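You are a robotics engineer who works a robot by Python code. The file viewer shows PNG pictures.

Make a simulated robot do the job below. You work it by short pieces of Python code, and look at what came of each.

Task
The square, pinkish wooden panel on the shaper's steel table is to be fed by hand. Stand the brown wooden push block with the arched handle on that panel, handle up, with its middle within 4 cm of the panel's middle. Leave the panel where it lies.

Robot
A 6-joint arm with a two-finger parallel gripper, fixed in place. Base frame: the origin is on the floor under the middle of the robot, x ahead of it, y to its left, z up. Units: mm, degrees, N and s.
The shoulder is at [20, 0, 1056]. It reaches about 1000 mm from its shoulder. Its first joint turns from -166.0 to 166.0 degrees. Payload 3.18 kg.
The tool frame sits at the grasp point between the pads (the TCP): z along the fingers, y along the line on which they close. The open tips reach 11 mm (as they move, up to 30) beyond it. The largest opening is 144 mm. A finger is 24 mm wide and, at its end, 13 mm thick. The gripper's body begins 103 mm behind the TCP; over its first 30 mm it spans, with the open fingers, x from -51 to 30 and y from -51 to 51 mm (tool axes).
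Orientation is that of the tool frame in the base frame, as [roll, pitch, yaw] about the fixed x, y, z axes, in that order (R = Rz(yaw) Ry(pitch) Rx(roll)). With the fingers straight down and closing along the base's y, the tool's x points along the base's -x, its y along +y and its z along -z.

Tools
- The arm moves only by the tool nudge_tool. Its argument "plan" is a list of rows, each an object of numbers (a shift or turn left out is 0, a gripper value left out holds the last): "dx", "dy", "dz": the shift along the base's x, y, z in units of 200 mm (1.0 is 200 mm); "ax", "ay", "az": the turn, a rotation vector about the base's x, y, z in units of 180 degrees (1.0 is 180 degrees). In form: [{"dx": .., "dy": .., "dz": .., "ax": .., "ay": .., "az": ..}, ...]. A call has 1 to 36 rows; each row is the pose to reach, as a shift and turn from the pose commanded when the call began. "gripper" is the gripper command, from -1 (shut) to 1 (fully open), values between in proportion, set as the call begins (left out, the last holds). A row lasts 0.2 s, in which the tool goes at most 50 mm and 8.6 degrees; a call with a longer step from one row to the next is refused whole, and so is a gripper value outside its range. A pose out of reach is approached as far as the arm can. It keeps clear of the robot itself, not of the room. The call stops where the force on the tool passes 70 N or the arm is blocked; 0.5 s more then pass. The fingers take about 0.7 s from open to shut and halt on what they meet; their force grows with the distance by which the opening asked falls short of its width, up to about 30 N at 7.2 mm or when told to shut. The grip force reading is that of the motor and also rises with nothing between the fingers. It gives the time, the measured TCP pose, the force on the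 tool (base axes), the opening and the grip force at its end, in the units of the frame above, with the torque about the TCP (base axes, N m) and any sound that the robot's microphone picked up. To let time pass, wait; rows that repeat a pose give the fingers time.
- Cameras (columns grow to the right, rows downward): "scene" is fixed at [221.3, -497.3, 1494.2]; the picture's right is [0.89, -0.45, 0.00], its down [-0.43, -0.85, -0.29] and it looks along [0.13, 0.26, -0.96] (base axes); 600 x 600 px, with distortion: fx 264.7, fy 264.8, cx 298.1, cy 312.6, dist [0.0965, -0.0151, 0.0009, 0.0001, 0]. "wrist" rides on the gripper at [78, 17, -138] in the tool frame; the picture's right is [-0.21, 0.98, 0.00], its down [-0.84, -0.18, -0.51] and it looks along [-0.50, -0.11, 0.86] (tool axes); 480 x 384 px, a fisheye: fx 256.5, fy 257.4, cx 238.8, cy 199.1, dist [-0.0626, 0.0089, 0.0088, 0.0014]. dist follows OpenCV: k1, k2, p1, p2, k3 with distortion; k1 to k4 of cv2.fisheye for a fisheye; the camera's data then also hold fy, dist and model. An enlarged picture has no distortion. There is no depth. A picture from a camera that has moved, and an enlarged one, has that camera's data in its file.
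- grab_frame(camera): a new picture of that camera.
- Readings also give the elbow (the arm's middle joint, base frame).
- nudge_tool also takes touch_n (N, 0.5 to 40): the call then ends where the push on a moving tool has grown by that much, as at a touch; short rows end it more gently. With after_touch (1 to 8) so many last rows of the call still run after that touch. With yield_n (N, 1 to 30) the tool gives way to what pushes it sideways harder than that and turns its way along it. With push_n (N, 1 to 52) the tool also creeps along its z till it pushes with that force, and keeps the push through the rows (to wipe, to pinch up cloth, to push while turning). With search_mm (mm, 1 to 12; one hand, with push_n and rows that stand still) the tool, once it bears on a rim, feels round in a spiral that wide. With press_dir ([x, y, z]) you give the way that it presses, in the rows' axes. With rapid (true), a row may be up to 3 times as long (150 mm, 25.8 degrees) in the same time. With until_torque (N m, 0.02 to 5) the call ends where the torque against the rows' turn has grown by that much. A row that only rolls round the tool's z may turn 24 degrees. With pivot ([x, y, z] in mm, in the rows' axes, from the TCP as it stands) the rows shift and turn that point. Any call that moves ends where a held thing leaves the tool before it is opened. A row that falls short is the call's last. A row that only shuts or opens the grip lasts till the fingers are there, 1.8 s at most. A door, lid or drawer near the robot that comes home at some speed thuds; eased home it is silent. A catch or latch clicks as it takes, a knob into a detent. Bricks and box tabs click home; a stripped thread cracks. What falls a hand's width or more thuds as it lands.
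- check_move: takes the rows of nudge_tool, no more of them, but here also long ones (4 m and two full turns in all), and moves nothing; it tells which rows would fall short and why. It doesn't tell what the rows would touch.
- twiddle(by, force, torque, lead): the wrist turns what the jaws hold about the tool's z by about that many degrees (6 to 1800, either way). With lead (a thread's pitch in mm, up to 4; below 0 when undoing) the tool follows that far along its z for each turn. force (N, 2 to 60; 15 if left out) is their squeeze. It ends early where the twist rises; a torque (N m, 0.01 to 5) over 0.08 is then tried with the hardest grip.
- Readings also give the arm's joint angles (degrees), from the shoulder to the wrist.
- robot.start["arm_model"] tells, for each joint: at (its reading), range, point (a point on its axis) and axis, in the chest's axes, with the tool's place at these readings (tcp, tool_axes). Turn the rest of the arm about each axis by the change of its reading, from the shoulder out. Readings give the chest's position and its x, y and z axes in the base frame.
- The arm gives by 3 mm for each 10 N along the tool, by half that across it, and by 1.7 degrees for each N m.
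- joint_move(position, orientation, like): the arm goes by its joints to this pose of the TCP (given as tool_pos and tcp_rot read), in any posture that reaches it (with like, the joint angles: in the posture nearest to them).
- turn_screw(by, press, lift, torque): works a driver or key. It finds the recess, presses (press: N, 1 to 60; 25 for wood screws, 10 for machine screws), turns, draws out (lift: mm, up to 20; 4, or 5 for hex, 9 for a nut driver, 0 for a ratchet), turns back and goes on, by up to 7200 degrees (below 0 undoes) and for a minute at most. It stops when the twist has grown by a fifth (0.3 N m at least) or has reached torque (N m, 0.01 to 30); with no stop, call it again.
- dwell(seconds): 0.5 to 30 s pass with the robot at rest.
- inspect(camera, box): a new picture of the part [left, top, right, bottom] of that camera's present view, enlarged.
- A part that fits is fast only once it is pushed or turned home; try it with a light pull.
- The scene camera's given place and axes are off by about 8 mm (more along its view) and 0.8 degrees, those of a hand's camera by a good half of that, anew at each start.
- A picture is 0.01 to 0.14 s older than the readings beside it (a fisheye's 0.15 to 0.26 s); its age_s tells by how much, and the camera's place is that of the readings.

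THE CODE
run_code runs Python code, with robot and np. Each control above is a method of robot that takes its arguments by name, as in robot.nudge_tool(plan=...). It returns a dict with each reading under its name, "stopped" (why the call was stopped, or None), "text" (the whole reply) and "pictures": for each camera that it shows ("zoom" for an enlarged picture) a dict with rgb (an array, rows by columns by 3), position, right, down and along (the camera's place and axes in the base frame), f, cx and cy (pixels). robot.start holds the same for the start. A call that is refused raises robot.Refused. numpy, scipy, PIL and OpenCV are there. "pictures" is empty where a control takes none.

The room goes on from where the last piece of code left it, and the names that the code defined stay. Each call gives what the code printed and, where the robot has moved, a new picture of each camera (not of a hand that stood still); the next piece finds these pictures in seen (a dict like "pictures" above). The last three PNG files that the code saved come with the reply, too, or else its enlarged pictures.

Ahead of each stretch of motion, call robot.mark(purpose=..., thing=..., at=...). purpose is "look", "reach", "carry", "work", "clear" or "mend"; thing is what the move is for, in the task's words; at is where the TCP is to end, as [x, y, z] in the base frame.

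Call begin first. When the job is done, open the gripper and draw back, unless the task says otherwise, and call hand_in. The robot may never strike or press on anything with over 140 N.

Request:
begin()

```text
The code runs in /workdir/runs/start0.
time_s: 0.0
tool_pos: [432.1, -73.0, 956.1]
tcp_rot: [180.0, 0.0, -179.9]
ft_force: [0.5, -0.1, 0.8]
torque: [-0.03, 0.0, -0.01]
gripper_width: 143.4
grip_force: 0.1
joint angles: [10.0, 16.1, 0.0, 116.8, 0.0, 47.1, -10.0]
elbow: [162.4, -24.6, 1421.4]
chest position: [-1.5, -0.9, 1055.7]
chest axes: [[1.0, 0.0, 0.0], [0.0, 1.0, 0.0], [0.0, 0.0, 1.0]]
at 0 s; pictures: scene, wrist
```

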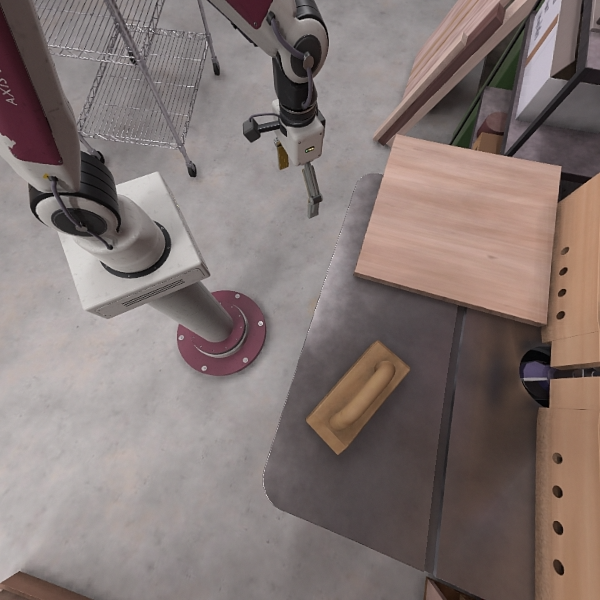

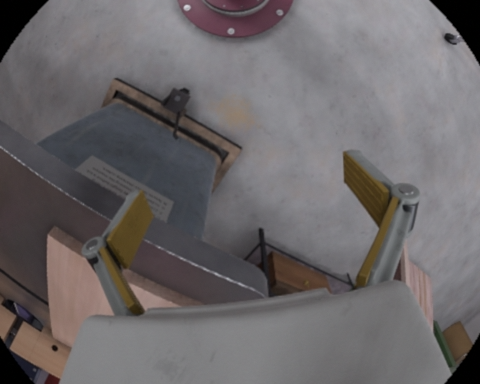

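```python
from PIL import Image
import cv2
s=robot.start
print({k:v for k,v in s.items() if k not in('pictures',)})
for c,p in s['pictures'].items(): print(c,{k:v for k,v in p.items() if k!='rgb'})
z1=robot.inspect(camera='scene',box=[290,325,430,465])['pictures']['zoom']
z2=robot.inspect(camera='scene',box=[335,105,585,355])['pictures']['zoom']
for p in (z1,z2): print({k:v for k,v in p.items() if k!='rgb'},p['rgb'].shape)
```

```text
{'stopped': None, 'text': 'time_s: 0.0\ntool_pos: [432.1, -73.0, 956.1]\ntcp_rot: [180.0, 0.0, -179.9]\nft_force: [0.5, -0.1, 0.8]\ntorque: [-0.03, 0.0, -0.01]\ngripper_width: 143.4\ngrip_force: 0.1\njoint angles: [10.0, 16.1, 0.0, 116.8, 0.0, 47.1, -10.0]\nelbow: [162.4, -24.6, 1421.4]\nchest position: [-1.5, -0.9, 1055.7]\nchest axes: [[1.0, 0.0, 0.0], [0.0, 1.0, 0.0], [0.0, 0.0, 1.0]]', 'time_s': 0.0, 'tool_pos': [432.1, -73.0, 956.1], 'tcp_rot': [180.0, 0.0, -179.9], 'ft_force': [0.5, -0.1, 0.8], 'torque': [-0.03, 0.0, -0.01], 'gripper_width': 143.4, 'grip_force': 0.1, 'joint angles': [10.0, 16.1, 0.0, 116.8, 0.0, 47.1, -10.0], 'elbow': [162.4, -24.6, 1421.4], 'chest position': [-1.5, -0.9, 1055.7], 'chest axes': [[1.0, 0.0, 0.0], [0.0, 1.0, 0.0], [0.0, 0.0, 1.0]], 'arm_model': {'at': [10.03, 16.14, 0.0, 116.77, 0.01, 47.1, -10.04], 'range': [[-164.0, 164.0], [-84.0, 118.0], [0.0, 0.0], [2.0, 147.0], [-164.0, 164.0], [-115.0, 55.0], [-172.0, 172.0]], 'point': [[20.0, 0.0, -168.4], [20.0, 0.0, 0.0], [52.3, -5.7, 113.4], [163.9, -25.5, 367.3], [267.2, -43.7, 322.1], [432.3, -72.9, 166.3], [432.3, -72.9, 96.3]], 'axis': [[0.0, 0.0, -1.0], [0.1742, 0.9847, 0.0], [0.0, 0.0, 0.0], [0.1742, 0.9847, 0.0], [0.7213, -0.1276, -0.6808], [0.1743, 0.9847, 0.0001], [-0.0001, 0.0001, -1.0]], 'slides': [False, False, False, False, False, False, False],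 'tcp': [432.3, -72.9, -99.7], 'tool_axes': [[-1.0, -0.0001, 0.0001], [-0.0001, 1.0, 0.0001], [-0.0001, 0.0001, -1.0]]}}
scene {'position': array([ 221.3, -497.3, 1494.2]), 'right': array([ 0.8943, -0.4476,  0.    ]), 'down': array([-0.4278, -0.8548, -0.2937]), 'along': array([ 0.1314,  0.2626, -0.9559]), 'f': 264.7, 'cx': 298.1, 'cy': 312.6, 'fy': 264.8, 'dist': array([ 0.0965, -0.0151,  0.0009,  0.0001,  0.    ]), 'model': 'radial', 'age_s': 0.09}
wrist {'position': array([ 352.2,  -56.6, 1095.1]), 'right': array([ 0.2087,  0.978 , -0.001 ]), 'down': array([ 0.842 , -0.1792,  0.5087]), 'along': array([ 0.4974, -0.107 , -0.8609]), 'f': 256.5, 'cx': 238.8, 'cy': 199.1, 'fy': 257.4, 'dist': array([-0.0626,  0.0089,  0.0088,  0.0014]), 'model': 'fisheye', 'age_s': 0.203}
{'position': array([ 221.3, -497.3, 1494.2]), 'right': array([ 0.8943, -0.4476,  0.    ]), 'down': array([-0.4278, -0.8548, -0.2937]), 'along': array([ 0.1314,  0.2626, -0.9559]), 'f': 1158.5, 'cx': 35.2, 'cy': -50.2, 'age_s': 0.09} (600, 600, 3)
{'position': array([ 221.3, -497.3, 1494.2]), 'right': array([ 0.8943, -0.4476,  0.    ]), 'down': array([-0.4278, -0.8548, -0.2937]), 'along': array([ 0.1314,  0.2626, -0.9559]), 'f': 661.5, 'cx': -74.9, 'cy': 494.5, 'age_s': 0.09} (600, 600, 3)
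at 0 s; pictures: 002_zoom.png, 003_zoom.png
```

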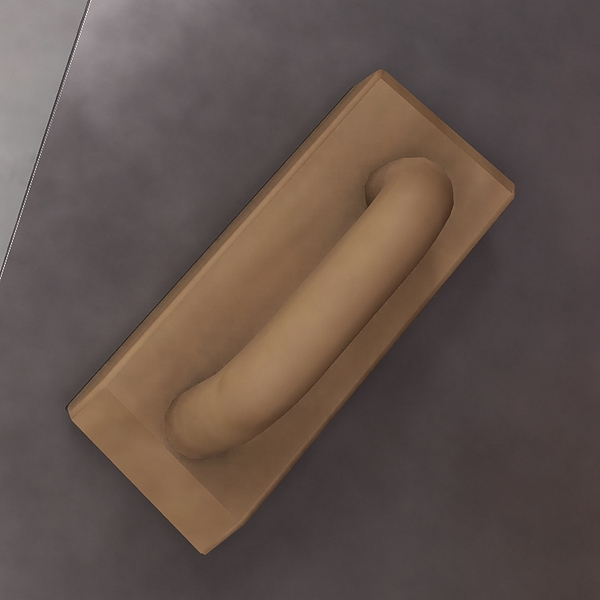

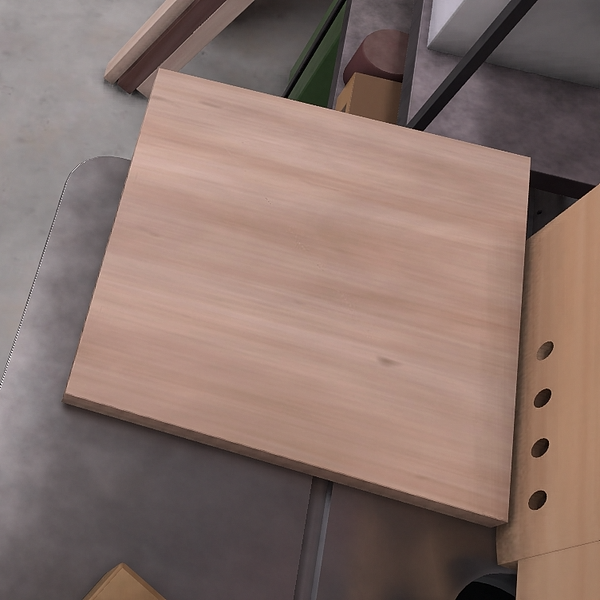

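```python
w1=robot.inspect(camera='wrist',box=[0,190,130,320])['pictures']['zoom']
w2=robot.inspect(camera='wrist',box=[220,220,360,330])['pictures']['zoom']
z3=robot.inspect(camera='scene',box=[325,230,425,330])['pictures']['zoom']
for p in (w1,w2,z3): print({k:v for k,v in p.items() if k!='rgb'},p['rgb'].shape)
```

```text
{'position': array([ 352.2,  -56.6, 1095.1]), 'right': array([ 0.2087,  0.978 , -0.001 ]), 'down': array([ 0.842 , -0.1792,  0.5087]), 'along': array([ 0.4974, -0.107 , -0.8609]), 'f': 381.4, 'cx': 654.3, 'cy': 85.3, 'age_s': 0.203} (480, 480, 3)
{'position': array([ 352.2,  -56.6, 1095.1]), 'right': array([ 0.2087,  0.978 , -0.001 ]), 'down': array([ 0.842 , -0.1792,  0.5087]), 'along': array([ 0.4974, -0.107 , -0.8609]), 'f': 713.7, 'cx': 58.5, 'cy': -16.1, 'age_s': 0.203} (480, 480, 3)
{'position': array([ 221.3, -497.3, 1494.2]), 'right': array([ 0.8943, -0.4476,  0.    ]), 'down': array([-0.4278, -0.8548, -0.2937]), 'along': array([ 0.1314,  0.2626, -0.9559]), 'f': 1601.8, 'cx': -156.7, 'cy': 494.9, 'age_s': 0.09} (600, 600, 3)
at 0 s; pictures: 004_zoom.png, 005_zoom.png, 006_zoom.png
```

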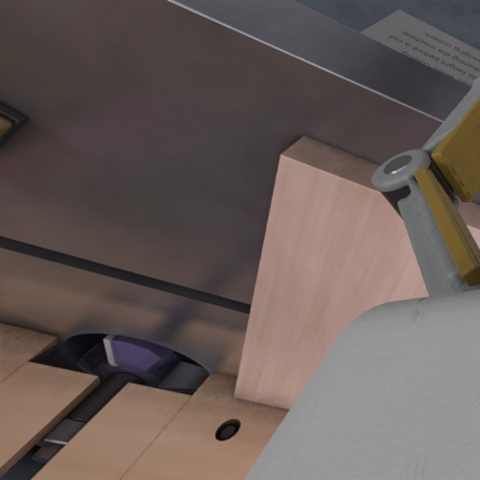

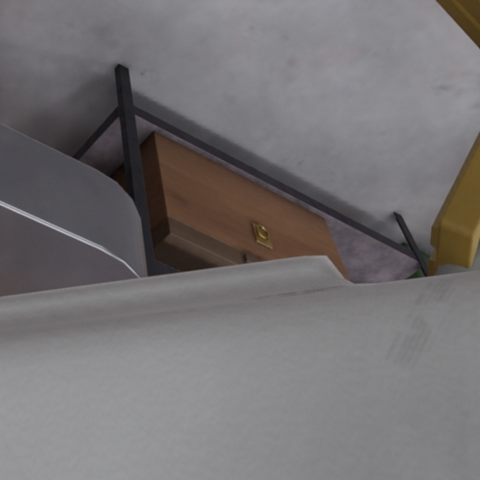

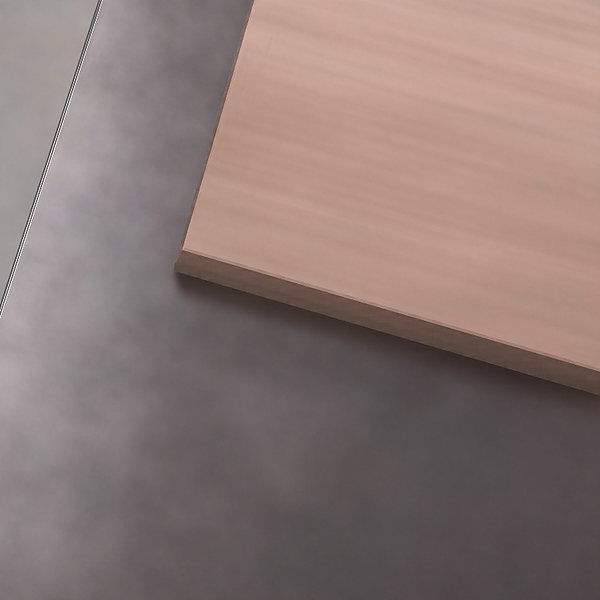

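```python
def ray(p,u,v):
    if 'dist' in p:
        K=np.array([[p['f'],0,p['cx']],[0,p['fy'],p['cy']],[0,0,1.]])
        pt=np.array([[[u,v]]],float)
        x,y=(cv2.fisheye.undistortPoints(pt,K,np.array(p['dist'],float)) if p['model']=='fisheye' else cv2.undistortPoints(pt,K,np.array(p['dist'],float)))[0,0]
    else: x,y=(u-p['cx'])/p['f'],(v-p['cy'])/p['f']
    d=x*p['right']+y*p['down']+p['along']
    return np.array(p['position'],float),d/np.linalg.norm(d)
def tri(*rs):
    A=np.zeros((3,3));b=np.zeros(3)
    for o,d in rs:
        M=np.eye(3)-np.outer(d,d);A+=M;b+=M@o
    X=np.linalg.solve(A,b)
    return X.round(1),[round(float(np.linalg.norm(np.cross(X-o,d))),1) for o,d in rs]
def atz(r,z):
    o,d=r;return o+d*(z-o[2])/d[2]
print(tri(ray(z3,182,249),ray(w1,281,155)))
print(tri(ray(z3,175,272),ray(w1,303,136)))
print(tri(ray(z2,508,522),ray(w1,235,398)))
for z in (840,860,880,900):
    P=np.array([atz(ray(z2,*q),z) for q in [(66,393),(159,68),(531,157),(508,522)]])
    print(z,P.round(0).tolist(),P.mean(0).round(),np.linalg.norm(P-np.roll(P,1,0),axis=1).round())
    P=np.array([atz(ray(z1,*q),z) for q in [(70,413),(381,73),(514,192),(205,554)]])
    print(z,P.round(0).tolist(),P.mean(0).round(),np.linalg.norm(P-np.roll(P,1,0),axis=1).round())
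```

```text
(array([ 459.7, -309.7,  919.8]), [4.7, 4.7])
(array([ 459.7, -311.1,  901.3]), [4.9, 4.9])
(array([ 749.1, -598.3,  918.1]), [6.7, 6.7])
840 [[500.0, -283.0, 840.0], [839.0, 62.0, 840.0], [1170.0, -263.0, 840.0], [831.0, -610.0, 840.0]] [ 835. -274.  840.] [466. 484. 464. 486.]
840 [[214.0, -554.0, 840.0], [455.0, -472.0, 840.0], [486.0, -562.0, 840.0], [245.0, -644.0, 840.0]] [ 350. -558.  840.] [ 95. 255.  95. 255.]
860 [[491.0, -290.0, 860.0], [820.0, 45.0, 860.0], [1141.0, -270.0, 860.0], [812.0, -607.0, 860.0]] [ 816. -280.  860.] [451. 469. 450. 471.]
860 [[214.0, -552.0, 860.0], [448.0, -473.0, 860.0], [478.0, -560.0, 860.0], [244.0, -640.0, 860.0]] [ 346. -556.  860.] [ 93. 247.  92. 247.]
880 [[483.0, -296.0, 880.0], [801.0, 28.0, 880.0], [1112.0, -277.0, 880.0], [793.0, -603.0, 880.0]] [ 797. -287.  880.] [437. 454. 436. 456.]
880 [[214.0, -550.0, 880.0], [441.0, -474.0, 880.0], [470.0, -558.0, 880.0], [243.0, -635.0, 880.0]] [ 342. -554.  880.] [ 90. 239.  90. 239.]
900 [[474.0, -303.0, 900.0], [782.0, 11.0, 900.0], [1083.0, -284.0, 900.0], [775.0, -600.0, 900.0]] [ 778. -294.  900.] [423. 439. 421. 441.]
900 [[214.0, -549.0, 900.0], [434.0, -474.0, 900.0], [462.0, -556.0, 900.0], [242.0, -631.0, 900.0]] [ 338. -552.  900.] [ 87. 232.  87. 232.]
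at 0 s; pictures: none, as the robot has not moved
```

```python
from scipy.spatial.transform import Rotation as Rot, Slerp
P=np.array([atz(ray(z2,*q),919) for q in [(66,393),(159,68),(531,157),(508,522)]]);print(P.round(),P.mean(0))
for z in (915,925):
    B=np.array([atz(ray(z1,*q),z) for q in [(72,418),(381,77),(513,195),(205,554)]]);print(B.round().tolist(),B.mean(0))
for z in (950,960,970,980,990): print(z,atz(ray(z1,335,312),z).round())
def Rlean(az,lean):
    R0=np.diag([-1.,1,-1])
    return Rot.from_euler('z',az,degrees=True)*Rot.from_euler('y',-lean,degrees=True)*Rot.from_matrix(R0)
cur_p=np.array(s['tool_pos']);cur_R=Rot.from_euler('xyz',s['tcp_rot'],degrees=True)
def row(p,R,p0=None,R0=None):
    p0=cur_p if p0 is None else p0;R0=cur_R if R0 is None else R0
    d=(np.array(p)-p0)/200;a=(R*R0.inv()).as_rotvec()/np.pi
    return dict(dx=float(d[0]),dy=float(d[1]),dz=float(d[2]),ax=float(a[0]),ay=float(a[1]),az=float(a[2]))
for lean in (0,20,25,30):
  for az in (19,0,-22):
    r=robot.check_move(plan=[row([290,-568,1070],Rlean(19,lean)),row([336,-551,970],Rlean(19,lean)),row([336,-551,1040],Rlean(19,lean)),row([760,-300,1030],Rlean(az,lean)),row([760,-300,990],Rlean(az,lean))])
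    print(lean,az,r['text'])
```

```text
[[ 466. -309.  919.]
 [ 764.   -5.  919.]
 [1055. -291.  919.]
 [ 757. -597.  919.]] [ 760.63912388 -300.56952219  919.        ]
[[214.0, -550.0, 915.0], [427.0, -477.0, 915.0], [454.0, -556.0, 915.0], [242.0, -627.0, 915.0]] [ 334.43512967 -552.35576993  915.        ]
[[214.0, -549.0, 925.0], [424.0, -477.0, 925.0], [450.0, -555.0, 925.0], [242.0, -625.0, 925.0]] [ 332.48182978 -551.40522142  925.        ]
950 [ 340. -560.  950.]
960 [ 338. -559.  960.]
970 [ 336. -558.  970.]
980 [ 334. -556.  980.]
990 [ 332. -555.  990.]
0 19 would fall short: row 1, 2, 3, 4, 5 (row 1: joint 5 at its end (1 is at the shoulder); short by 324.0 mm and 11.0 degrees; no clear posture reaches the last pose from here)
0 0 would fall short: row 1, 2, 3, 4, 5 (row 1: joint 5 at its end (1 is at the shoulder); short by 324.0 mm and 11.0 degrees; no clear posture reaches the last pose from here)
0 -22 would fall short: row 1, 2, 3, 4, 5 (row 1: joint 5 at its end (1 is at the shoulder); short by 324.0 mm and 11.0 degrees; no clear posture reaches the last pose from here)
20 19 would fall short: row 1, 2, 3, 4, 5 (row 1: joint 5 at its end (1 is at the shoulder); short by 226.0 mm and 12.0 degrees; no clear posture reaches the last pose from here; it does with the tool turned by [-27.0, -9.0, -10.0] degrees about the base axes)
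20 0 would fall short: row 1, 2, 3, 4, 5 (row 1: joint 5 at its end (1 is at the shoulder); short by 226.0 mm and 12.0 degrees; no clear posture reaches the last pose from here; it does with the tool turned by [0.0, -15.0, 0.0] degrees about the base axes)
20 -22 would fall short: row 1, 2, 3, 4, 5 (row 1: joint 5 at its end (1 is at the shoulder); short by 226.0 mm and 12.0 degrees; no clear posture reaches the last pose from here; it does with the tool turned by [-6.0, -14.0, 0.0] degrees about the base axes)
25 19 would fall short: row 1, 2, 3, 4, 5 (row 1: joint 5 at its end (1 is at the shoulder); short by 214.0 mm and 12.0 degrees; no clear posture reaches the last pose from here; it does with the tool turned by [-6.0, -13.0, -4.0] degrees about the base axes)
25 0 would fall short: row 1, 2, 3, 4, 5 (row 1: joint 5 at its end (1 is at the shoulder); short by 214.0 mm and 12.0 degrees; no clear posture reaches the last pose from here; it does with the tool turned by [0.0, -15.0, 0.0] degrees about the base axes)
25 -22 would fall short: row 1, 2, 3, 4 (row 1: joint 5 at its end (1 is at the shoulder); short by 214.0 mm and 12.0 degrees; another posture of the arm reaches the last pose)
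30 19 would fall short: row 1, 2, 3, 4, 5 (row 1: joint 5 at its end (1 is at the shoulder); short by 205.0 mm and 14.0 degrees; another posture of the arm reaches the last pose)
30 0 would fall short: row 1, 2, 3, 4 (row 1: joint 5 at its end (1 is at the shoulder); short by 205.0 mm and 14.0 degrees; another posture of the arm reaches the last pose)
30 -22 would fall short: row 1, 2, 3, 4 (row 1: joint 5 at its end (1 is at the shoulder); short by 205.0 mm and 14.0 degrees; another posture of the arm reaches the last pose)
at 0 s; pictures: scene, wrist
```

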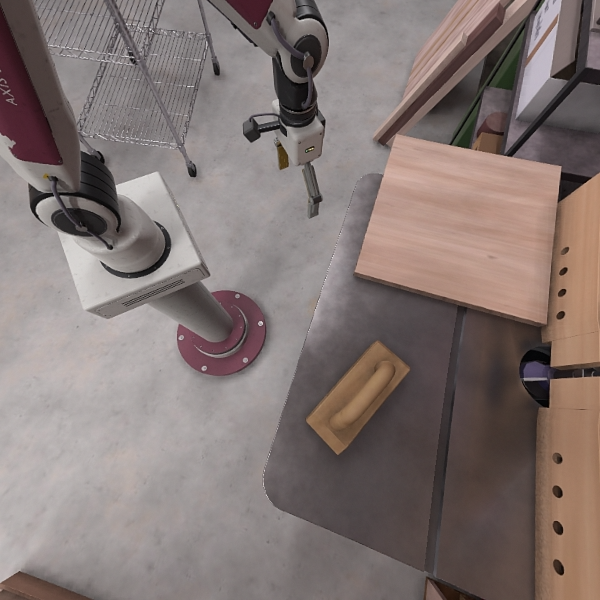

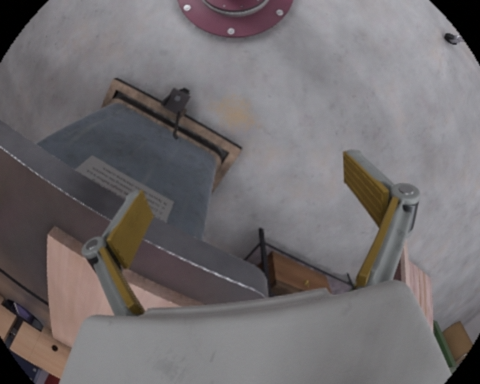

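```python
from scipy.optimize import least_squares
am=s['arm_model'];ch=np.array(s['chest position'])
idx=[0,1,3,4,5,6]
def fk(q):
    R=np.eye(3);t=np.zeros(3)
    for i,qi in zip(idx,q):
        a=np.array(am['axis'][i]);a/=np.linalg.norm(a);p=np.array(am['point'][i])
        Ri=Rot.from_rotvec(a*np.radians(qi-am['at'][i])).as_matrix()
        t=t+R@(p-Ri@p);R=R@Ri
    return R@np.array(am['tcp'])+t+np.array([0,0,1056.]),R@np.array(am['tool_axes']).T
q0=np.array(am['at'])[idx]
def ik(p,R,q=None):
    def f(q):
        pp,RR=fk(q);return np.r_[pp-p,300*(Rot.from_matrix(RR)*R.inv()).as_rotvec()]
    if q is None: q=np.array([-np.degrees(np.arctan2(p[1],p[0]-20)),35,90,0,35,0])
    r=least_squares(f,q);return r.x.round(0),round(float(np.linalg.norm(r.fun)),1)
def Rg(az,la,lc):
    # az handle azimuth; la lean along handle ; lc lean across (fingers toward -y')
    return Rot.from_euler('z',az,degrees=True)*Rot.from_euler('x',-lc,degrees=True)*Rot.from_euler('y',-la,degrees=True)*Rot.from_matrix(np.diag([-1.,1,-1]))
G=np.array([334,-553,980.])
for la,lc in [(0,25),(0,30),(10,25),(15,20),(20,20),(25,15),(25,20),(30,15),(30,10)]:
    R=Rg(19,la,lc);zt=R.as_matrix()[:,2]
    print(la,lc,zt.round(2),'grasp',ik(G,R),'pre',ik(G-90*zt,R),'lift',ik(G+[0,0,70],R))
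    for az in (45,19,0):
        R=Rg(az,la,lc)
        print('    ',az,ik(np.array([760,-300,1000.]),R),ik(np.array([760,-300,1040.]),R))
```

```text
0 25 [ 0.14 -0.4  -0.91] grasp (array([ 58.,  29.,  95., -10.,  32., -69.]), 0.0) pre (array([ 57.,  20.,  96.,  -9.,  40., -71.]), 0.0) lift (array([ 58.,  25.,  89.,  -8.,  41., -72.]), 0.0)
     45 (array([ 18.,  59.,  34., -12.,  64., -60.]), 0.0) (array([ 18.,  62.,  21., -11.,  74., -63.]), 0.0)
     19 (array([ 15.,  70.,  12., -21.,  82., -35.]), 14.0) (array([ 15.,  67.,  12., -21.,  83., -36.]), 22.1)
     0 (array([ 14.,  71.,  12., -24.,  86., -16.]), 38.6) (array([ 14.,  68.,  12., -25.,  87., -17.]), 46.4)
0 30 [ 0.16 -0.47 -0.87] grasp (array([ 58.,  28., 100., -17.,  24., -63.]), 0.0) pre (array([ 56.,  17., 103., -14.,  32., -65.]), 0.0) lift (array([ 58.,  23.,  95., -12.,  34., -68.]), 0.0)
     45 (array([ 18.,  54.,  47., -17.,  53., -56.]), 0.0) (array([ 18.,  54.,  41., -15.,  59., -58.]), 0.0)
     19 (array([ 14.,  71.,  12., -25.,  80., -33.]), 3.8) (array([ 14.,  68.,  12., -25.,  82., -34.]), 11.6)
     0 (array([ 13.,  71.,  12., -29.,  85., -14.]), 33.2) (array([ 13.,  69.,  12., -30.,  87., -16.]), 40.7)
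10 25 [ 0.3  -0.34 -0.89] grasp (array([ 63.,  29.,  97.,  14.,  29., -95.]), 0.0) pre (array([ 64.,  19.,  98.,  12.,  38., -93.]), 0.0) lift (array([ 63.,  25.,  91.,  11.,  39., -91.]), 0.0)
     45 (array([ 22.,  54.,  46.,  -0.,  53., -69.]), 0.0) (array([ 22.,  54.,  39.,  -0.,  60., -69.]), 0.0)
     19 (array([ 18.,  58.,  37., -15.,  62., -34.]), 0.0) (array([ 18.,  60.,  27., -14.,  70., -37.]), 0.0)
     0 (array([ 15.,  70.,  12., -21.,  80., -17.]), 5.8) (array([ 15.,  67.,  12., -21.,  82., -18.]), 13.8)
15 20 [ 0.35 -0.23 -0.91] grasp (array([  66.,   31.,   92.,   22.,   38., -103.]), 0.0) pre (array([  68.,   22.,   92.,   19.,   47., -101.]), 0.0) lift (array([ 66.,  27.,  86.,  18.,  47., -98.]), 0.0)
     45 (array([ 24.,  58.,  38.,   8.,  61., -75.]), 0.0) (array([ 24.,  59.,  28.,   8.,  70., -73.]), 0.0)
     19 (array([ 20.,  57.,  39.,  -6.,  60., -40.]), 0.0) (array([ 20.,  58.,  30.,  -6.,  68., -41.]), 0.0)
     0 (array([ 18.,  63.,  27., -15.,  70., -18.]), 0.0) (array([ 18.,  67.,  12., -14.,  80., -20.]), 3.8)
20 20 [ 0.43 -0.19 -0.88] grasp (array([  68.,   32.,   92.,   31.,   39., -112.]), 0.0) pre (array([  72.,   23.,   92.,   27.,   48., -110.]), 0.0) lift (array([  68.,   28.,   86.,   26.,   48., -105.]), 0.0)
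     45 (array([ 26.,  56.,  42.,  15.,  58., -80.]), 0.0) (array([ 26.,  56.,  34.,  14.,  65., -78.]), 0.0)
     19 (array([ 22.,  53.,  49.,  -2.,  51., -44.]), 0.0) (array([ 22.,  52.,  42.,  -1.,  57., -44.]), 0.0)
     0 (array([ 18.,  55.,  44., -14.,  56., -17.]), 0.0) (array([ 18.,  56.,  36., -13.,  63., -19.]), 0.0)
25 15 [ 0.48 -0.08 -0.88] grasp (array([  71.,   35.,   87.,   34.,   49., -114.]), 0.0) pre (array([  75.,   28.,   85.,   31.,   58., -111.]), 0.0) lift (array([  71.,   31.,   81.,   30.,   57., -107.]), 0.0)
     45 (array([ 29.,  61.,  31.,  22.,  67., -82.]), 0.0) (array([ 29.,  67.,  12.,  20.,  80., -77.]), 0.4)
     19 (array([ 24.,  53.,  49.,   9.,  50., -51.]), 0.0) (array([ 24.,  52.,  43.,   8.,  57., -50.]), 0.0)
     0 (array([ 21.,  52.,  50.,  -5.,  49., -22.]), 0.0) (array([ 21.,  52.,  44.,  -5.,  55., -22.]), 0.0)
25 20 [ 0.5  -0.16 -0.85] grasp (array([  71.,   33.,   92.,   39.,   42., -120.]), 0.0) pre (array([  75.,   24.,   92.,   35.,   51., -118.]), 0.0) lift (array([  71.,   28.,   86.,   33.,   50., -112.]), 0.0)
     45 (array([ 28.,  55.,  45.,  22.,  55., -86.]), 0.0) (array([ 28.,  55.,  39.,  21.,  62., -84.]), 0.0)
     19 (array([ 23.,  50.,  56.,   4.,  43., -49.]), 0.0) (array([ 23.,  49.,  51.,   4.,  49., -48.]), 0.0)
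     0 (array([ 19.,  51.,  54., -13.,  45., -17.]), 0.0) (array([ 19.,  50.,  49., -11.,  51., -19.]), 0.0)
30 15 [ 0.55 -0.05 -0.84] grasp (array([  73.,   36.,   87.,   41.,   51., -120.]), 0.0) pre (array([  77.,   29.,   85.,   37.,   60., -118.]), 0.0) lift (array([  73.,   32.,   81.,   36.,   59., -113.]), 0.0)
     45 (array([ 30.,  60.,  36.,  28.,  65., -87.]), 0.0) (array([ 30.,  62.,  26.,  27.,  72., -83.]), 0.0)
     19 (array([ 26.,  50.,  56.,  16.,  44., -58.]), 0.0) (array([ 26.,  49.,  51.,  15.,  49., -55.]), 0.0)
     0 (array([ 22.,  49.,  59.,  -2.,  39., -24.]), 0.0) (array([ 22.,  47.,  54.,  -2.,  45., -25.]), 0.0)
30 10 [ 0.52  0.02 -0.85] grasp (array([  73.,   38.,   81.,   37.,   57., -114.]), 0.0) pre (array([  77.,   33.,   78.,   34.,   67., -112.]), 0.0) lift (array([  73.,   35.,   75.,   34.,   65., -108.]), 0.0)
     45 (array([ 31.,  71.,  12.,  27.,  80., -79.]), 2.9) (array([ 31.,  68.,  12.,  27.,  82., -78.]), 10.6)
     19 (array([ 27.,  53.,  49.,  19.,  51., -57.]), 0.0) (array([ 27.,  53.,  44.,  18.,  57., -55.]), 0.0)
     0 (array([ 23.,  50.,  56.,   5.,  43., -29.]), 0.0) (array([ 23.,  49.,  51.,   4.,  49., -28.]), 0.0)
at 0 s; pictures: none, as the robot has not moved
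```

```python
Rgr=Rg(19,23,23);zt=Rgr.as_matrix()[:,2]
pre=G-100*zt
def ease(n):
    v=np.minimum(1,np.minimum(np.arange(1,n+1),np.arange(n,0,-1))/3.);return np.cumsum(v)/v.sum()
def line(p,R,n):
    sl=Slerp([0,1],Rot.concatenate([cur_R,R]))
    return [(cur_p+(np.array(p)-cur_p)*t,sl(min(t,1.))) for t in ease(n)]
path=line(pre,Rgr,14)
q=q0
for p,R in path:
    q,e=ik(p,R,q);print(p.round(),q,e)
plan=[row(p,R) for p,R in path]
c=robot.check_move(plan=plan+[row(G,Rgr),row(G+[0,0,65],Rgr),row([760,-300,1040],Rgr),row([760,-300,1000],Rgr),row(np.array([760,-300,1000])-120*zt,Rgr)]);print(c['text'])
if 'fall short' not in c['text']:
    robot.mark(purpose='reach',thing='push block',at=pre.round().tolist())
    r=robot.nudge_tool(plan=plan,gripper=0.1);print(r['text'])
    cur_p,cur_R=pre.copy(),Rgr
```

```text
[428. -86. 959.] [ 12.  15. 118.  -0.  46. -12.] 0.0
[ 420. -111.  965.] [ 15.  13. 119.  -1.  45. -16.] 0.0
[ 408. -149.  974.] [ 20.  11. 120.  -2.  43. -23.] 0.0
[ 395. -188.  983.] [ 26.  10. 121.  -1.  41. -31.] 0.0
[ 383. -226.  992.] [ 32.   8. 121.   0.  39. -40.] 0.0
[ 371. -264. 1001.] [ 38.   8. 121.   3.  38. -50.] 0.0
[ 359. -302. 1010.] [ 44.   8. 120.   7.  37. -60.] 0.0
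[ 346. -341. 1019.] [ 50.   9. 118.  11.  37. -72.] 0.0
[ 334. -379. 1029.] [ 56.  10. 115.  17.  37. -83.] 0.0
[ 322. -417. 1038.] [ 61.  12. 111.  22.  38. -93.] 0.0
[ 310. -455. 1047.] [  66.   14.  107.   27.   40. -103.] 0.0
[ 298. -493. 1056.] [  70.   18.  102.   31.   43. -111.] 0.0
[ 289. -519. 1062.] [  73.   20.   98.   33.   45. -116.] 0.0
[ 285. -532. 1065.] [  74.   21.   96.   34.   47. -118.] 0.0
every row is in reach
time_s: 3.5
tool_pos: [285.1, -531.8, 1064.7]
tcp_rot: [-155.5, 21.0, -151.6]
ft_force: [0.3, -0.1, -0.4]
torque: [-0.04, 0.0, -0.02]
gripper_width: 79.8
grip_force: 0.0
joint angles: [74.0, 21.1, 0.0, 95.8, 33.9, 46.9, -117.8]
elbow: [67.5, -171.8, 1412.9]
joints allow a turn about the tool's z of: [290.0, -50.0]
chest position: [-1.5, -0.9, 1055.7]
chest axes: [[1.0, 0.0, 0.0], [0.0, 1.0, 0.0], [0.0, 0.0, 1.0]]
at 3 s; pictures: scene, wrist
```

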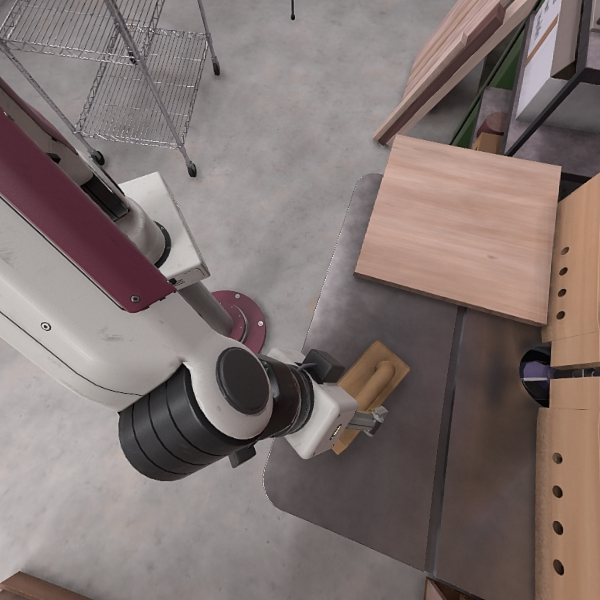

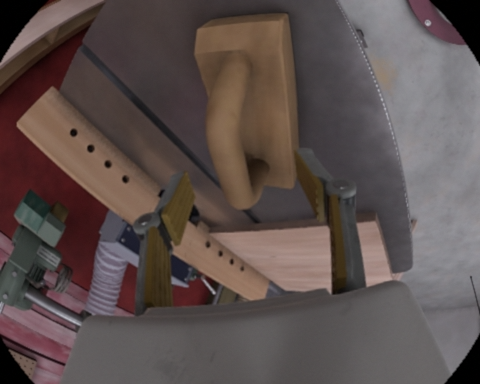

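```python
wA=seen['wrist']
w3=robot.inspect(camera='wrist',box=[140,0,360,220])['pictures']['zoom']
w4=robot.inspect(camera='wrist',box=[190,150,430,330])['pictures']['zoom']
print({k:v for k,v in w3.items() if k!='rgb'})
Image.fromarray(w3['rgb']).resize((960,960),Image.LANCZOS).point(lambda v:min(255,v*1.4)).save('w3.png')
Image.fromarray(w4['rgb']).resize((960,960),Image.LANCZOS).point(lambda v:min(255,v*1.4)).save('w4.png')
Image.fromarray(z1['rgb']).resize((1200,1200),Image.LANCZOS).point(lambda v:min(255,v*1.4)).save('z1.png')
```

```text
{'position': array([ 147.7, -523.4, 1148.5]), 'right': array([-0.1217,  0.9451, -0.3033]), 'down': array([0.5014, 0.3223, 0.803 ]), 'along': array([ 0.8567, -0.0544, -0.5131]), 'f': 373.8, 'cx': 209.7, 'cy': 444.2, 'age_s': 0.218}
at 3 s; pictures: w3.png, w4.png, z1.png
```

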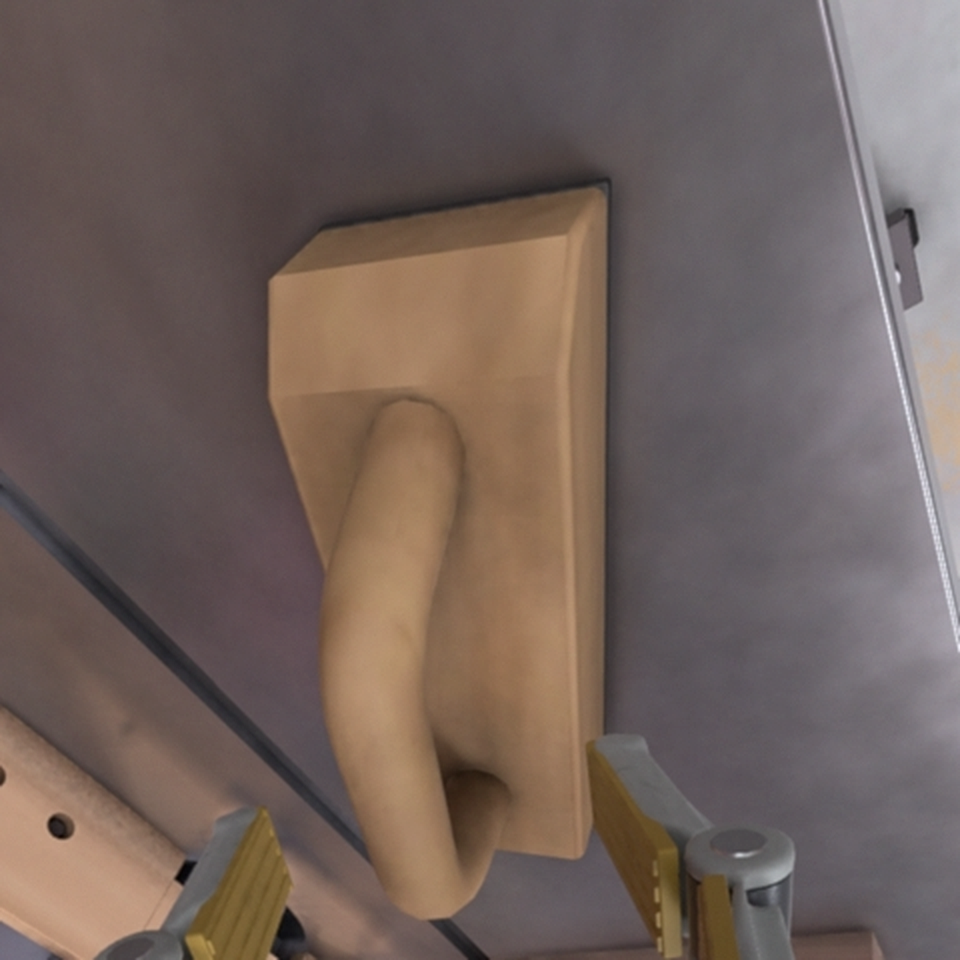

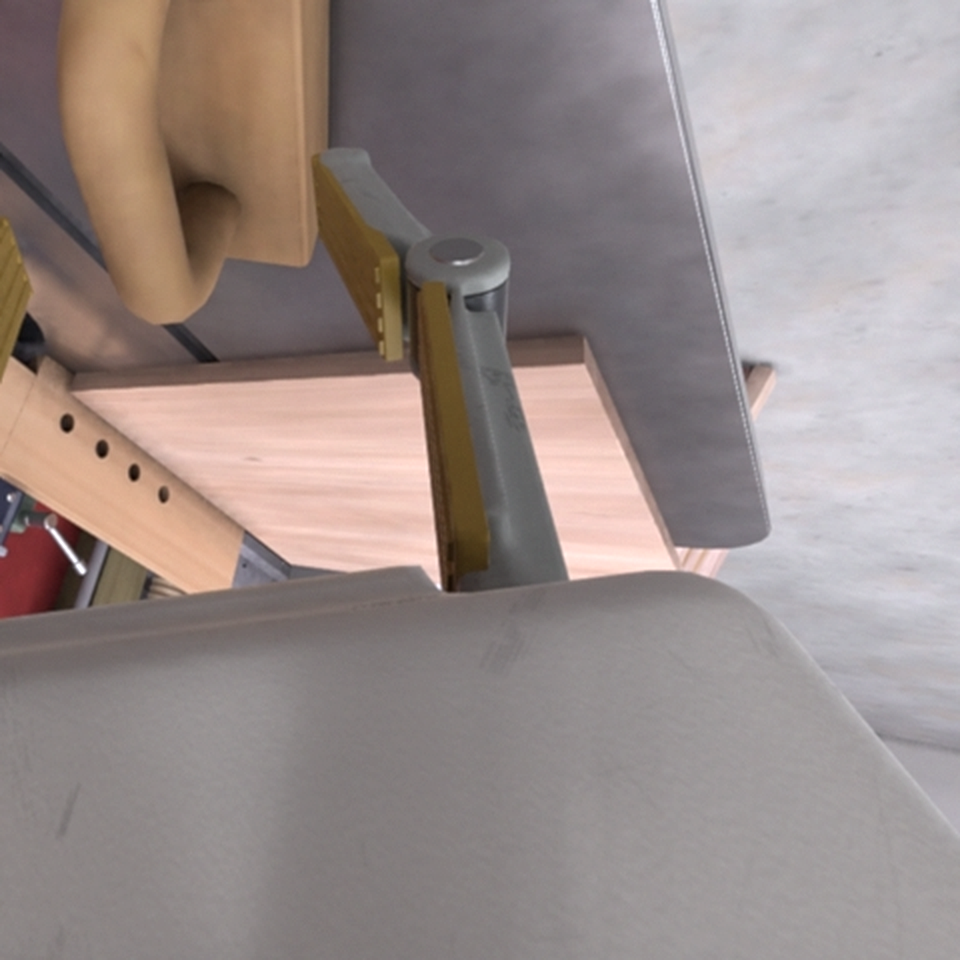

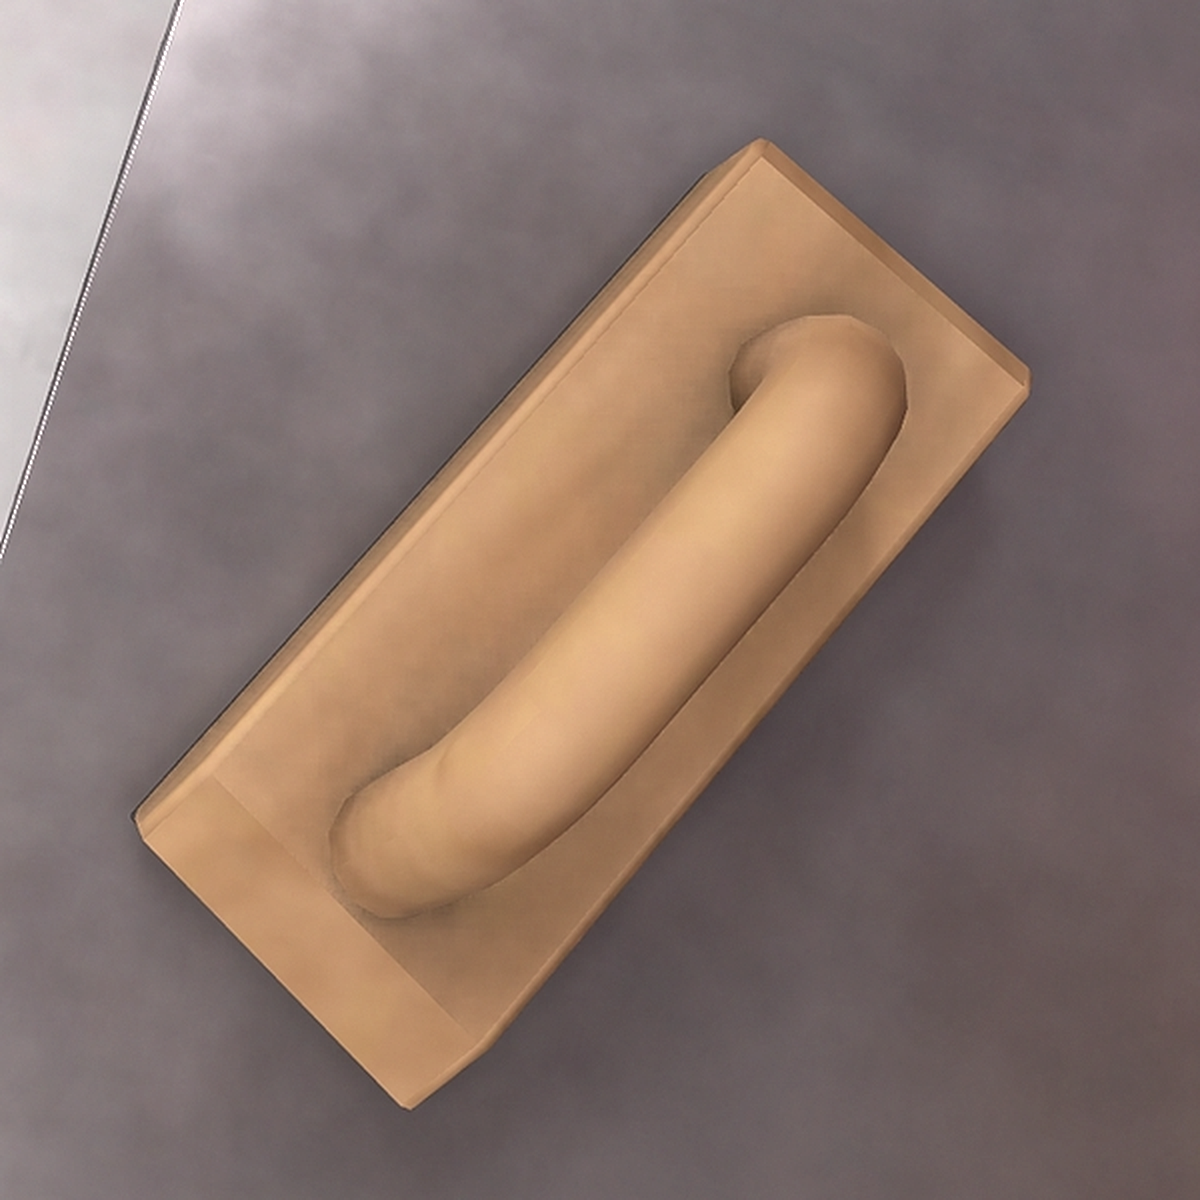

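```python
h=lambda a,b:(a/2-.25,b/2-.25)
obs={'A':[(z1,h(143,838)),(w3,h(567,236))],'B':[(z1,h(407,1107)),(w3,h(274,277))],
'C':[(z1,h(213,775)),(w3,h(556,375))],'D':[(z1,h(477,1044)),(w3,h(278,397))],
'E':[(z1,h(762,157)),(w3,h(575,857))],'F':[(z1,h(131,817)),(w3,h(610,179))],
'p1':[(z3,(182,249)),(w1,(281,155)),(w4,h(584,363))],'p1b':[(z3,(175,272)),(w1,(303,136)),(w4,h(584,336))],
'p2':[(z2,(508,522)),(w1,(235,398)),(w4,h(72,391))],'knot':[(z2,(385,361)),(w4,h(252,459))],
'h1':[(z2,(538,500)),(w1,(228,430)),(w4,h(67,423))],'h4':[(z2,(545,350)),(w4,h(164,494))]}
def corr(p,e):
    e=e[:6] if p['position'][2]>1490 else e[6:12]
    M=np.array([p['right'],p['down'],p['along']]).T
    M2=M@Rot.from_rotvec(np.radians(e[3:])).as_matrix()
    q=dict(p);q.update(position=p['position']+M@e[:3],right=M2[:,0],down=M2[:,1],along=M2[:,2]);return q
def proj(p,X):
    d=X-p['position'];return np.array([p['cx']+p['f']*(d@p['right'])/(d@p['along']),p['cy']+p['f']*(d@p['down'])/(d@p['along'])])
X0=[]
for k,o in obs.items():
    t=tri(*[ray(p,*uv) for p,uv in o]);print(k,t);X0.append(t[0])
def f(x):
    r=list(x[:12]/np.array([5,5,8,.5,.5,.5,3,3,4,.3,.3,.3]))
    for i,o in enumerate(obs.values()):
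        for p,uv in o: r+=list((proj(corr(p,x),x[12+3*i:15+3*i])-uv)/1.3)
    return np.array(r)
sol=least_squares(f,np.r_[np.zeros(12),np.ravel(X0)]);E=sol.x[:12];print(E.round(2),sol.cost)
X=dict(zip(obs,sol.x[12:].reshape(-1,3)));print({k:v.round(1).tolist() for k,v in X.items()})
P=np.array([atz(ray(corr(z2,E),*q),X['p1'][2]) for q in [(66,393),(159,68),(531,157),(508,522)]]);print(P.round(),P.mean(0))
u=X['E']-X['C'];u[2]=0;u/=np.linalg.norm(u);n=np.array([-u[1],u[0],0]);print('az',np.degrees(np.arctan2(u[1],u[0])))
E2=atz(ray(corr(z1,E),*h(1023,386)),X['E'][2]);Bc=(X['A']+X['B']+X['E']+E2)/4+2*u;print('centre',Bc)
# handle centre line: silhouettes' middle rays meet the block's mid plane
for a,b in [((343,520),(452,520)),((324,600),(430,600)),((321,680),(424,680)),((335,760),(435,750)),((357,820),(446,800)),((378,880),(457,860))]:
    o,d1=ray(corr(w3,E),*h(*a));_,d2=ray(corr(w3,E),*h(*b));d=(d1+d2);d/=np.linalg.norm(d)
    t=((Bc-o)@n)/(d@n);Q=o+t*d;print(Q.round(1),'s',round((Q-Bc)@u,1),'dia',round(t*np.linalg.norm(d1-d2),1))
for a,b in [((505,690),(618,780)),((590,585),(700,680)),((670,490),(785,585))]:
    o,d1=ray(corr(z1,E),*h(*a));_,d2=ray(corr(z1,E),*h(*b));d=(d1+d2);d/=np.linalg.norm(d)
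    t=((Bc-o)@n)/(d@n);Q=o+t*d;print(Q.round(1),'s',round((Q-Bc)@u,1),'dia',round(t*np.linalg.norm(d1-d2),1))
```

```text
A (array([ 214. , -548.3,  934.6]), [0.3, 0.3])
B (array([ 241. , -623.5,  927.7]), [0.3, 0.3])
C (array([ 233.9, -541.8,  951.4]), [0.1, 0.1])
D (array([ 259.7, -614.9,  947.8]), [0.5, 0.5])
E (array([ 416. , -479.6,  946.1]), [1.4, 1.4])
F (array([ 213.1, -546. ,  895.5]), [0.1, 0.1])
p1 (array([ 461.4, -312.7,  916.2]), [6.4, 4.6, 3.9])
p1b (array([ 461. , -313.5,  898.5]), [5.9, 4.9, 3.0])
p2 (array([ 750.2, -599.6,  915. ]), [8.3, 5.6, 3.6])
knot (array([ 772.3, -420.4,  906.6]), [4.4, 4.4])
h1 (array([ 763.4, -593.2,  939.4]), [9.4, 6.5, 3.3])
h4 (array([ 896.3, -482.2,  928.2]), [3.9, 3.9])
[-0.5   1.92 11.18 -0.16 -0.03  0.23  0.21  2.67 -2.44 -0.1   0.29 -0.13] 5.496126205605465
{'A': [212.8, -546.2, 939.7], 'B': [238.4, -618.8, 936.8], 'C': [232.1, -539.8, 957.3], 'D': [256.5, -610.4, 956.4], 'E': [407.0, -479.1, 955.6], 'F': [211.8, -544.0, 901.4], 'p1': [459.6, -312.6, 918.4], 'p1b': [459.6, -313.8, 900.1], 'p2': [745.7, -595.8, 917.3], 'knot': [746.3, -421.6, 919.5], 'h1': [758.6, -588.7, 941.3], 'h4': [863.9, -481.1, 940.9]}
[[ 460. -313.  918.]
 [ 752.  -18.  918.]
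 [1036. -299.  918.]
 [ 744. -596.  918.]] [ 748.13340774 -306.38887924  918.39788431]
az 19.112990652724605
centre [ 324.372141   -547.76758218  946.93551772]
[ 265.7 -568.1  977.8] s -62.1 dia 28.1
[ 273.6 -565.3  999.6] s -53.7 dia 26.7
[ 287.  -560.7 1013.1] s -39.6 dia 26.5
[ 307.5 -553.6 1018.3] s -17.8 dia 27.8
[ 328.8 -546.2 1018.8] s 4.7 dia 27.4
[ 355.2 -537.1 1020.5] s 32.6 dia 26.8
[ 293.3 -558.5 1015. ] s -32.8 dia 25.6
[ 317.8 -550.1 1011.7] s -7.0 dia 26.2
[ 341.1 -542.  1012.7] s 17.7 dia 27.2
at 3 s; pictures: none, as the robot has not moved
```

```python
G=np.array([326.5,-547.1,1017.]);Pm=P.mean(0)
for la,lc in [(23,23),(26,24),(28,25)]:
    R=Rg(19,la,lc);zt=R.as_matrix()[:,2]
    print(la,lc,'grasp',ik(G,R),'lift',ik(G+[0,0,55],R))
    for az in (25,19,10):
        R=Rg(az,la,lc);zt=R.as_matrix()[:,2];T=np.array([750,-306,1035.])
        print('    ',az,ik(T,R),ik(T+[0,0,35],R),ik(T-130*zt,R))
```

```text
23 23 grasp (array([  70.,   27.,   94.,   36.,   41., -118.]), 0.0) lift (array([  70.,   25.,   89.,   32.,   47., -112.]), 0.0)
     25 (array([ 24.,  47.,  55.,   5.,  46., -56.]), 0.0) (array([ 24.,  47.,  50.,   4.,  51., -55.]), 0.0) (array([ 25.,  33.,  63.,   5.,  52., -56.]), 0.0)
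     19 (array([ 23.,  47.,  56.,  -1.,  45., -46.]), 0.0) (array([ 23.,  46.,  51.,  -1.,  51., -46.]), 0.0) (array([ 22.,  32.,  64.,  -1.,  52., -46.]), 0.0)
     10 (array([ 21.,  47.,  55.,  -9.,  47., -31.]), 0.0) (array([ 21.,  47.,  50.,  -8.,  52., -32.]), 0.0) (array([ 19.,  33.,  62.,  -9.,  53., -31.]), 0.0)
26 24 grasp (array([  72.,   28.,   95.,   42.,   41., -125.]), 0.0) lift (array([  72.,   25.,   90.,   37.,   48., -117.]), 0.0)
     25 (array([ 25.,  45.,  60.,   9.,  41., -60.]), 0.0) (array([ 25.,  45.,  55.,   8.,  46., -59.]), 0.0) (array([ 26.,  30.,  69.,   9.,  47., -61.]), 0.0)
     19 (array([ 23.,  45.,  61.,   2.,  40., -49.]), 0.0) (array([ 23.,  44.,  56.,   2.,  45., -49.]), 0.0) (array([ 24.,  30.,  70.,   2.,  46., -49.]), 0.0)
     10 (array([ 21.,  45.,  60.,  -8.,  40., -32.]), 0.0) (array([ 21.,  45.,  56.,  -7.,  46., -33.]), 0.0) (array([ 20.,  30.,  70.,  -8.,  46., -32.]), 0.0)
28 25 grasp (array([  72.,   28.,   96.,   46.,   42., -129.]), 0.0) lift (array([  72.,   25.,   91.,   40.,   48., -121.]), 0.0)
     25 (array([ 25.,  44.,  63.,  12.,  37., -63.]), 0.0) (array([ 25.,  43.,  59.,  10.,  42., -62.]), 0.0) (array([ 27.,  28.,  73.,  12.,  43., -64.]), 0.0)
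     19 (array([ 24.,  44.,  64.,   4.,  36., -52.]), 0.0) (array([ 24.,  43.,  60.,   4.,  41., -51.]), 0.0) (array([ 24.,  28.,  74.,   4.,  41., -52.]), 0.0)
     10 (array([ 21.,  44.,  64.,  -7.,  36., -33.]), 0.0) (array([ 21.,  43.,  59.,  -7.,  41., -34.]), 0.0) (array([ 20.,  28.,  74.,  -7.,  42., -33.]), 0.0)
at 3 s; pictures: none, as the robot has not moved
```

```python
Rgr=Rg(19,25,23);zt=Rgr.as_matrix()[:,2]
robot.mark(purpose='reach',thing='push block',at=G.round().tolist())
r=robot.nudge_tool(plan=[row(p,R) for p,R in line(G,Rgr,5)],gripper=-0.1);print(r['text'])
cur_p,cur_R=G.copy(),Rgr
```

```text
time_s: 4.9
tool_pos: [327.1, -547.3, 1017.2]
tcp_rot: [-155.2, 22.9, -151.1]
ft_force: [-0.3, 0.2, 0.4]
torque: [0.02, 0.0, 0.0]
gripper_width: 64.2
grip_force: 0.2
joint angles: [71.0, 27.9, 0.0, 94.1, 38.9, 42.1, -120.7]
elbow: [91.4, -207.6, 1386.5]
joints allow a turn about the tool's z of: [290.0, -50.0]
chest position: [-1.5, -0.9, 1055.7]
chest axes: [[1.0, 0.0, 0.0], [0.0, 1.0, 0.0], [0.0, 0.0, 1.0]]
at 5 s; pictures: scene, wrist
```

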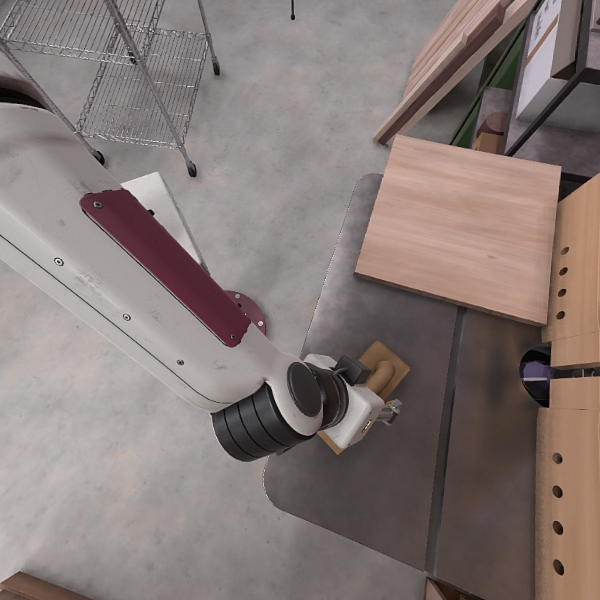

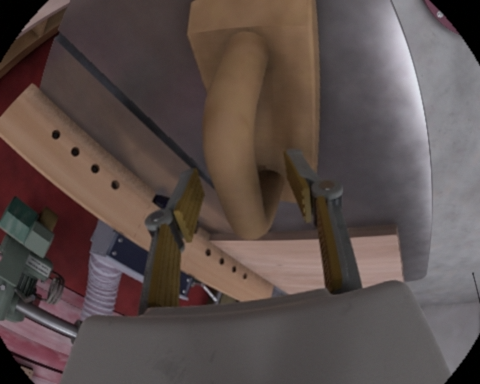

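```python
w5=robot.inspect(camera='wrist',box=[120,0,380,260])['pictures']['zoom']
im=np.array(Image.fromarray(w5['rgb']).resize((960,960),Image.LANCZOS).point(lambda v:min(255,v*1.4)))
for Q in [X['C'],X['D'],X['E'],G,[287,-560.7,1013.1],[307.5,-553.6,1018.3],[355.2,-537.1,1020.5]]:
    uv=proj(corr(w5,E),np.array(Q))*2;cv2.circle(im,tuple(int(a) for a in uv),4,(0,0,255),-1)
Image.fromarray(im).save('w5.png')
```

```text
at 5 s; pictures: w5.png
```

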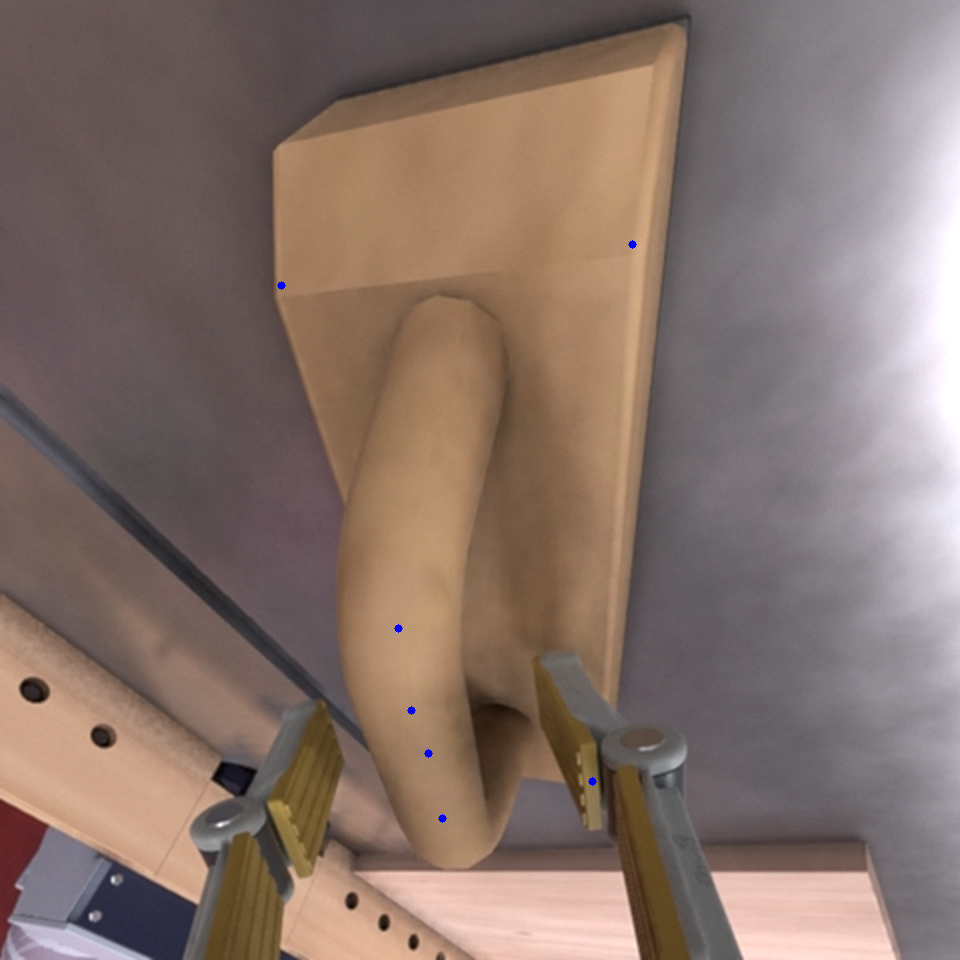

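```python
r=robot.nudge_tool(plan=[row(cur_p,cur_R)],gripper=-1);print(r['text'])
```

```text
time_s: 5.9
tool_pos: [327.1, -547.0, 1017.6]
tcp_rot: [-154.9, 23.0, -151.0]
ft_force: [2.0, -1.9, 0.4]
mean force: [0.34, -0.53, 0.28]
torque: [-0.07, -0.1, -0.05]
gripper_width: 25.8
grip_force: 29.2
joint angles: [71.0, 27.8, 0.0, 94.4, 39.3, 41.8, -121.1]
elbow: [89.1, -205.4, 1387.9]
joints allow a turn about the tool's z of: [290.0, -50.0]
chest position: [-1.5, -0.9, 1055.7]
chest axes: [[1.0, 0.0, 0.0], [0.0, 1.0, 0.0], [0.0, 0.0, 1.0]]
at 6 s; pictures: scene, wrist
```

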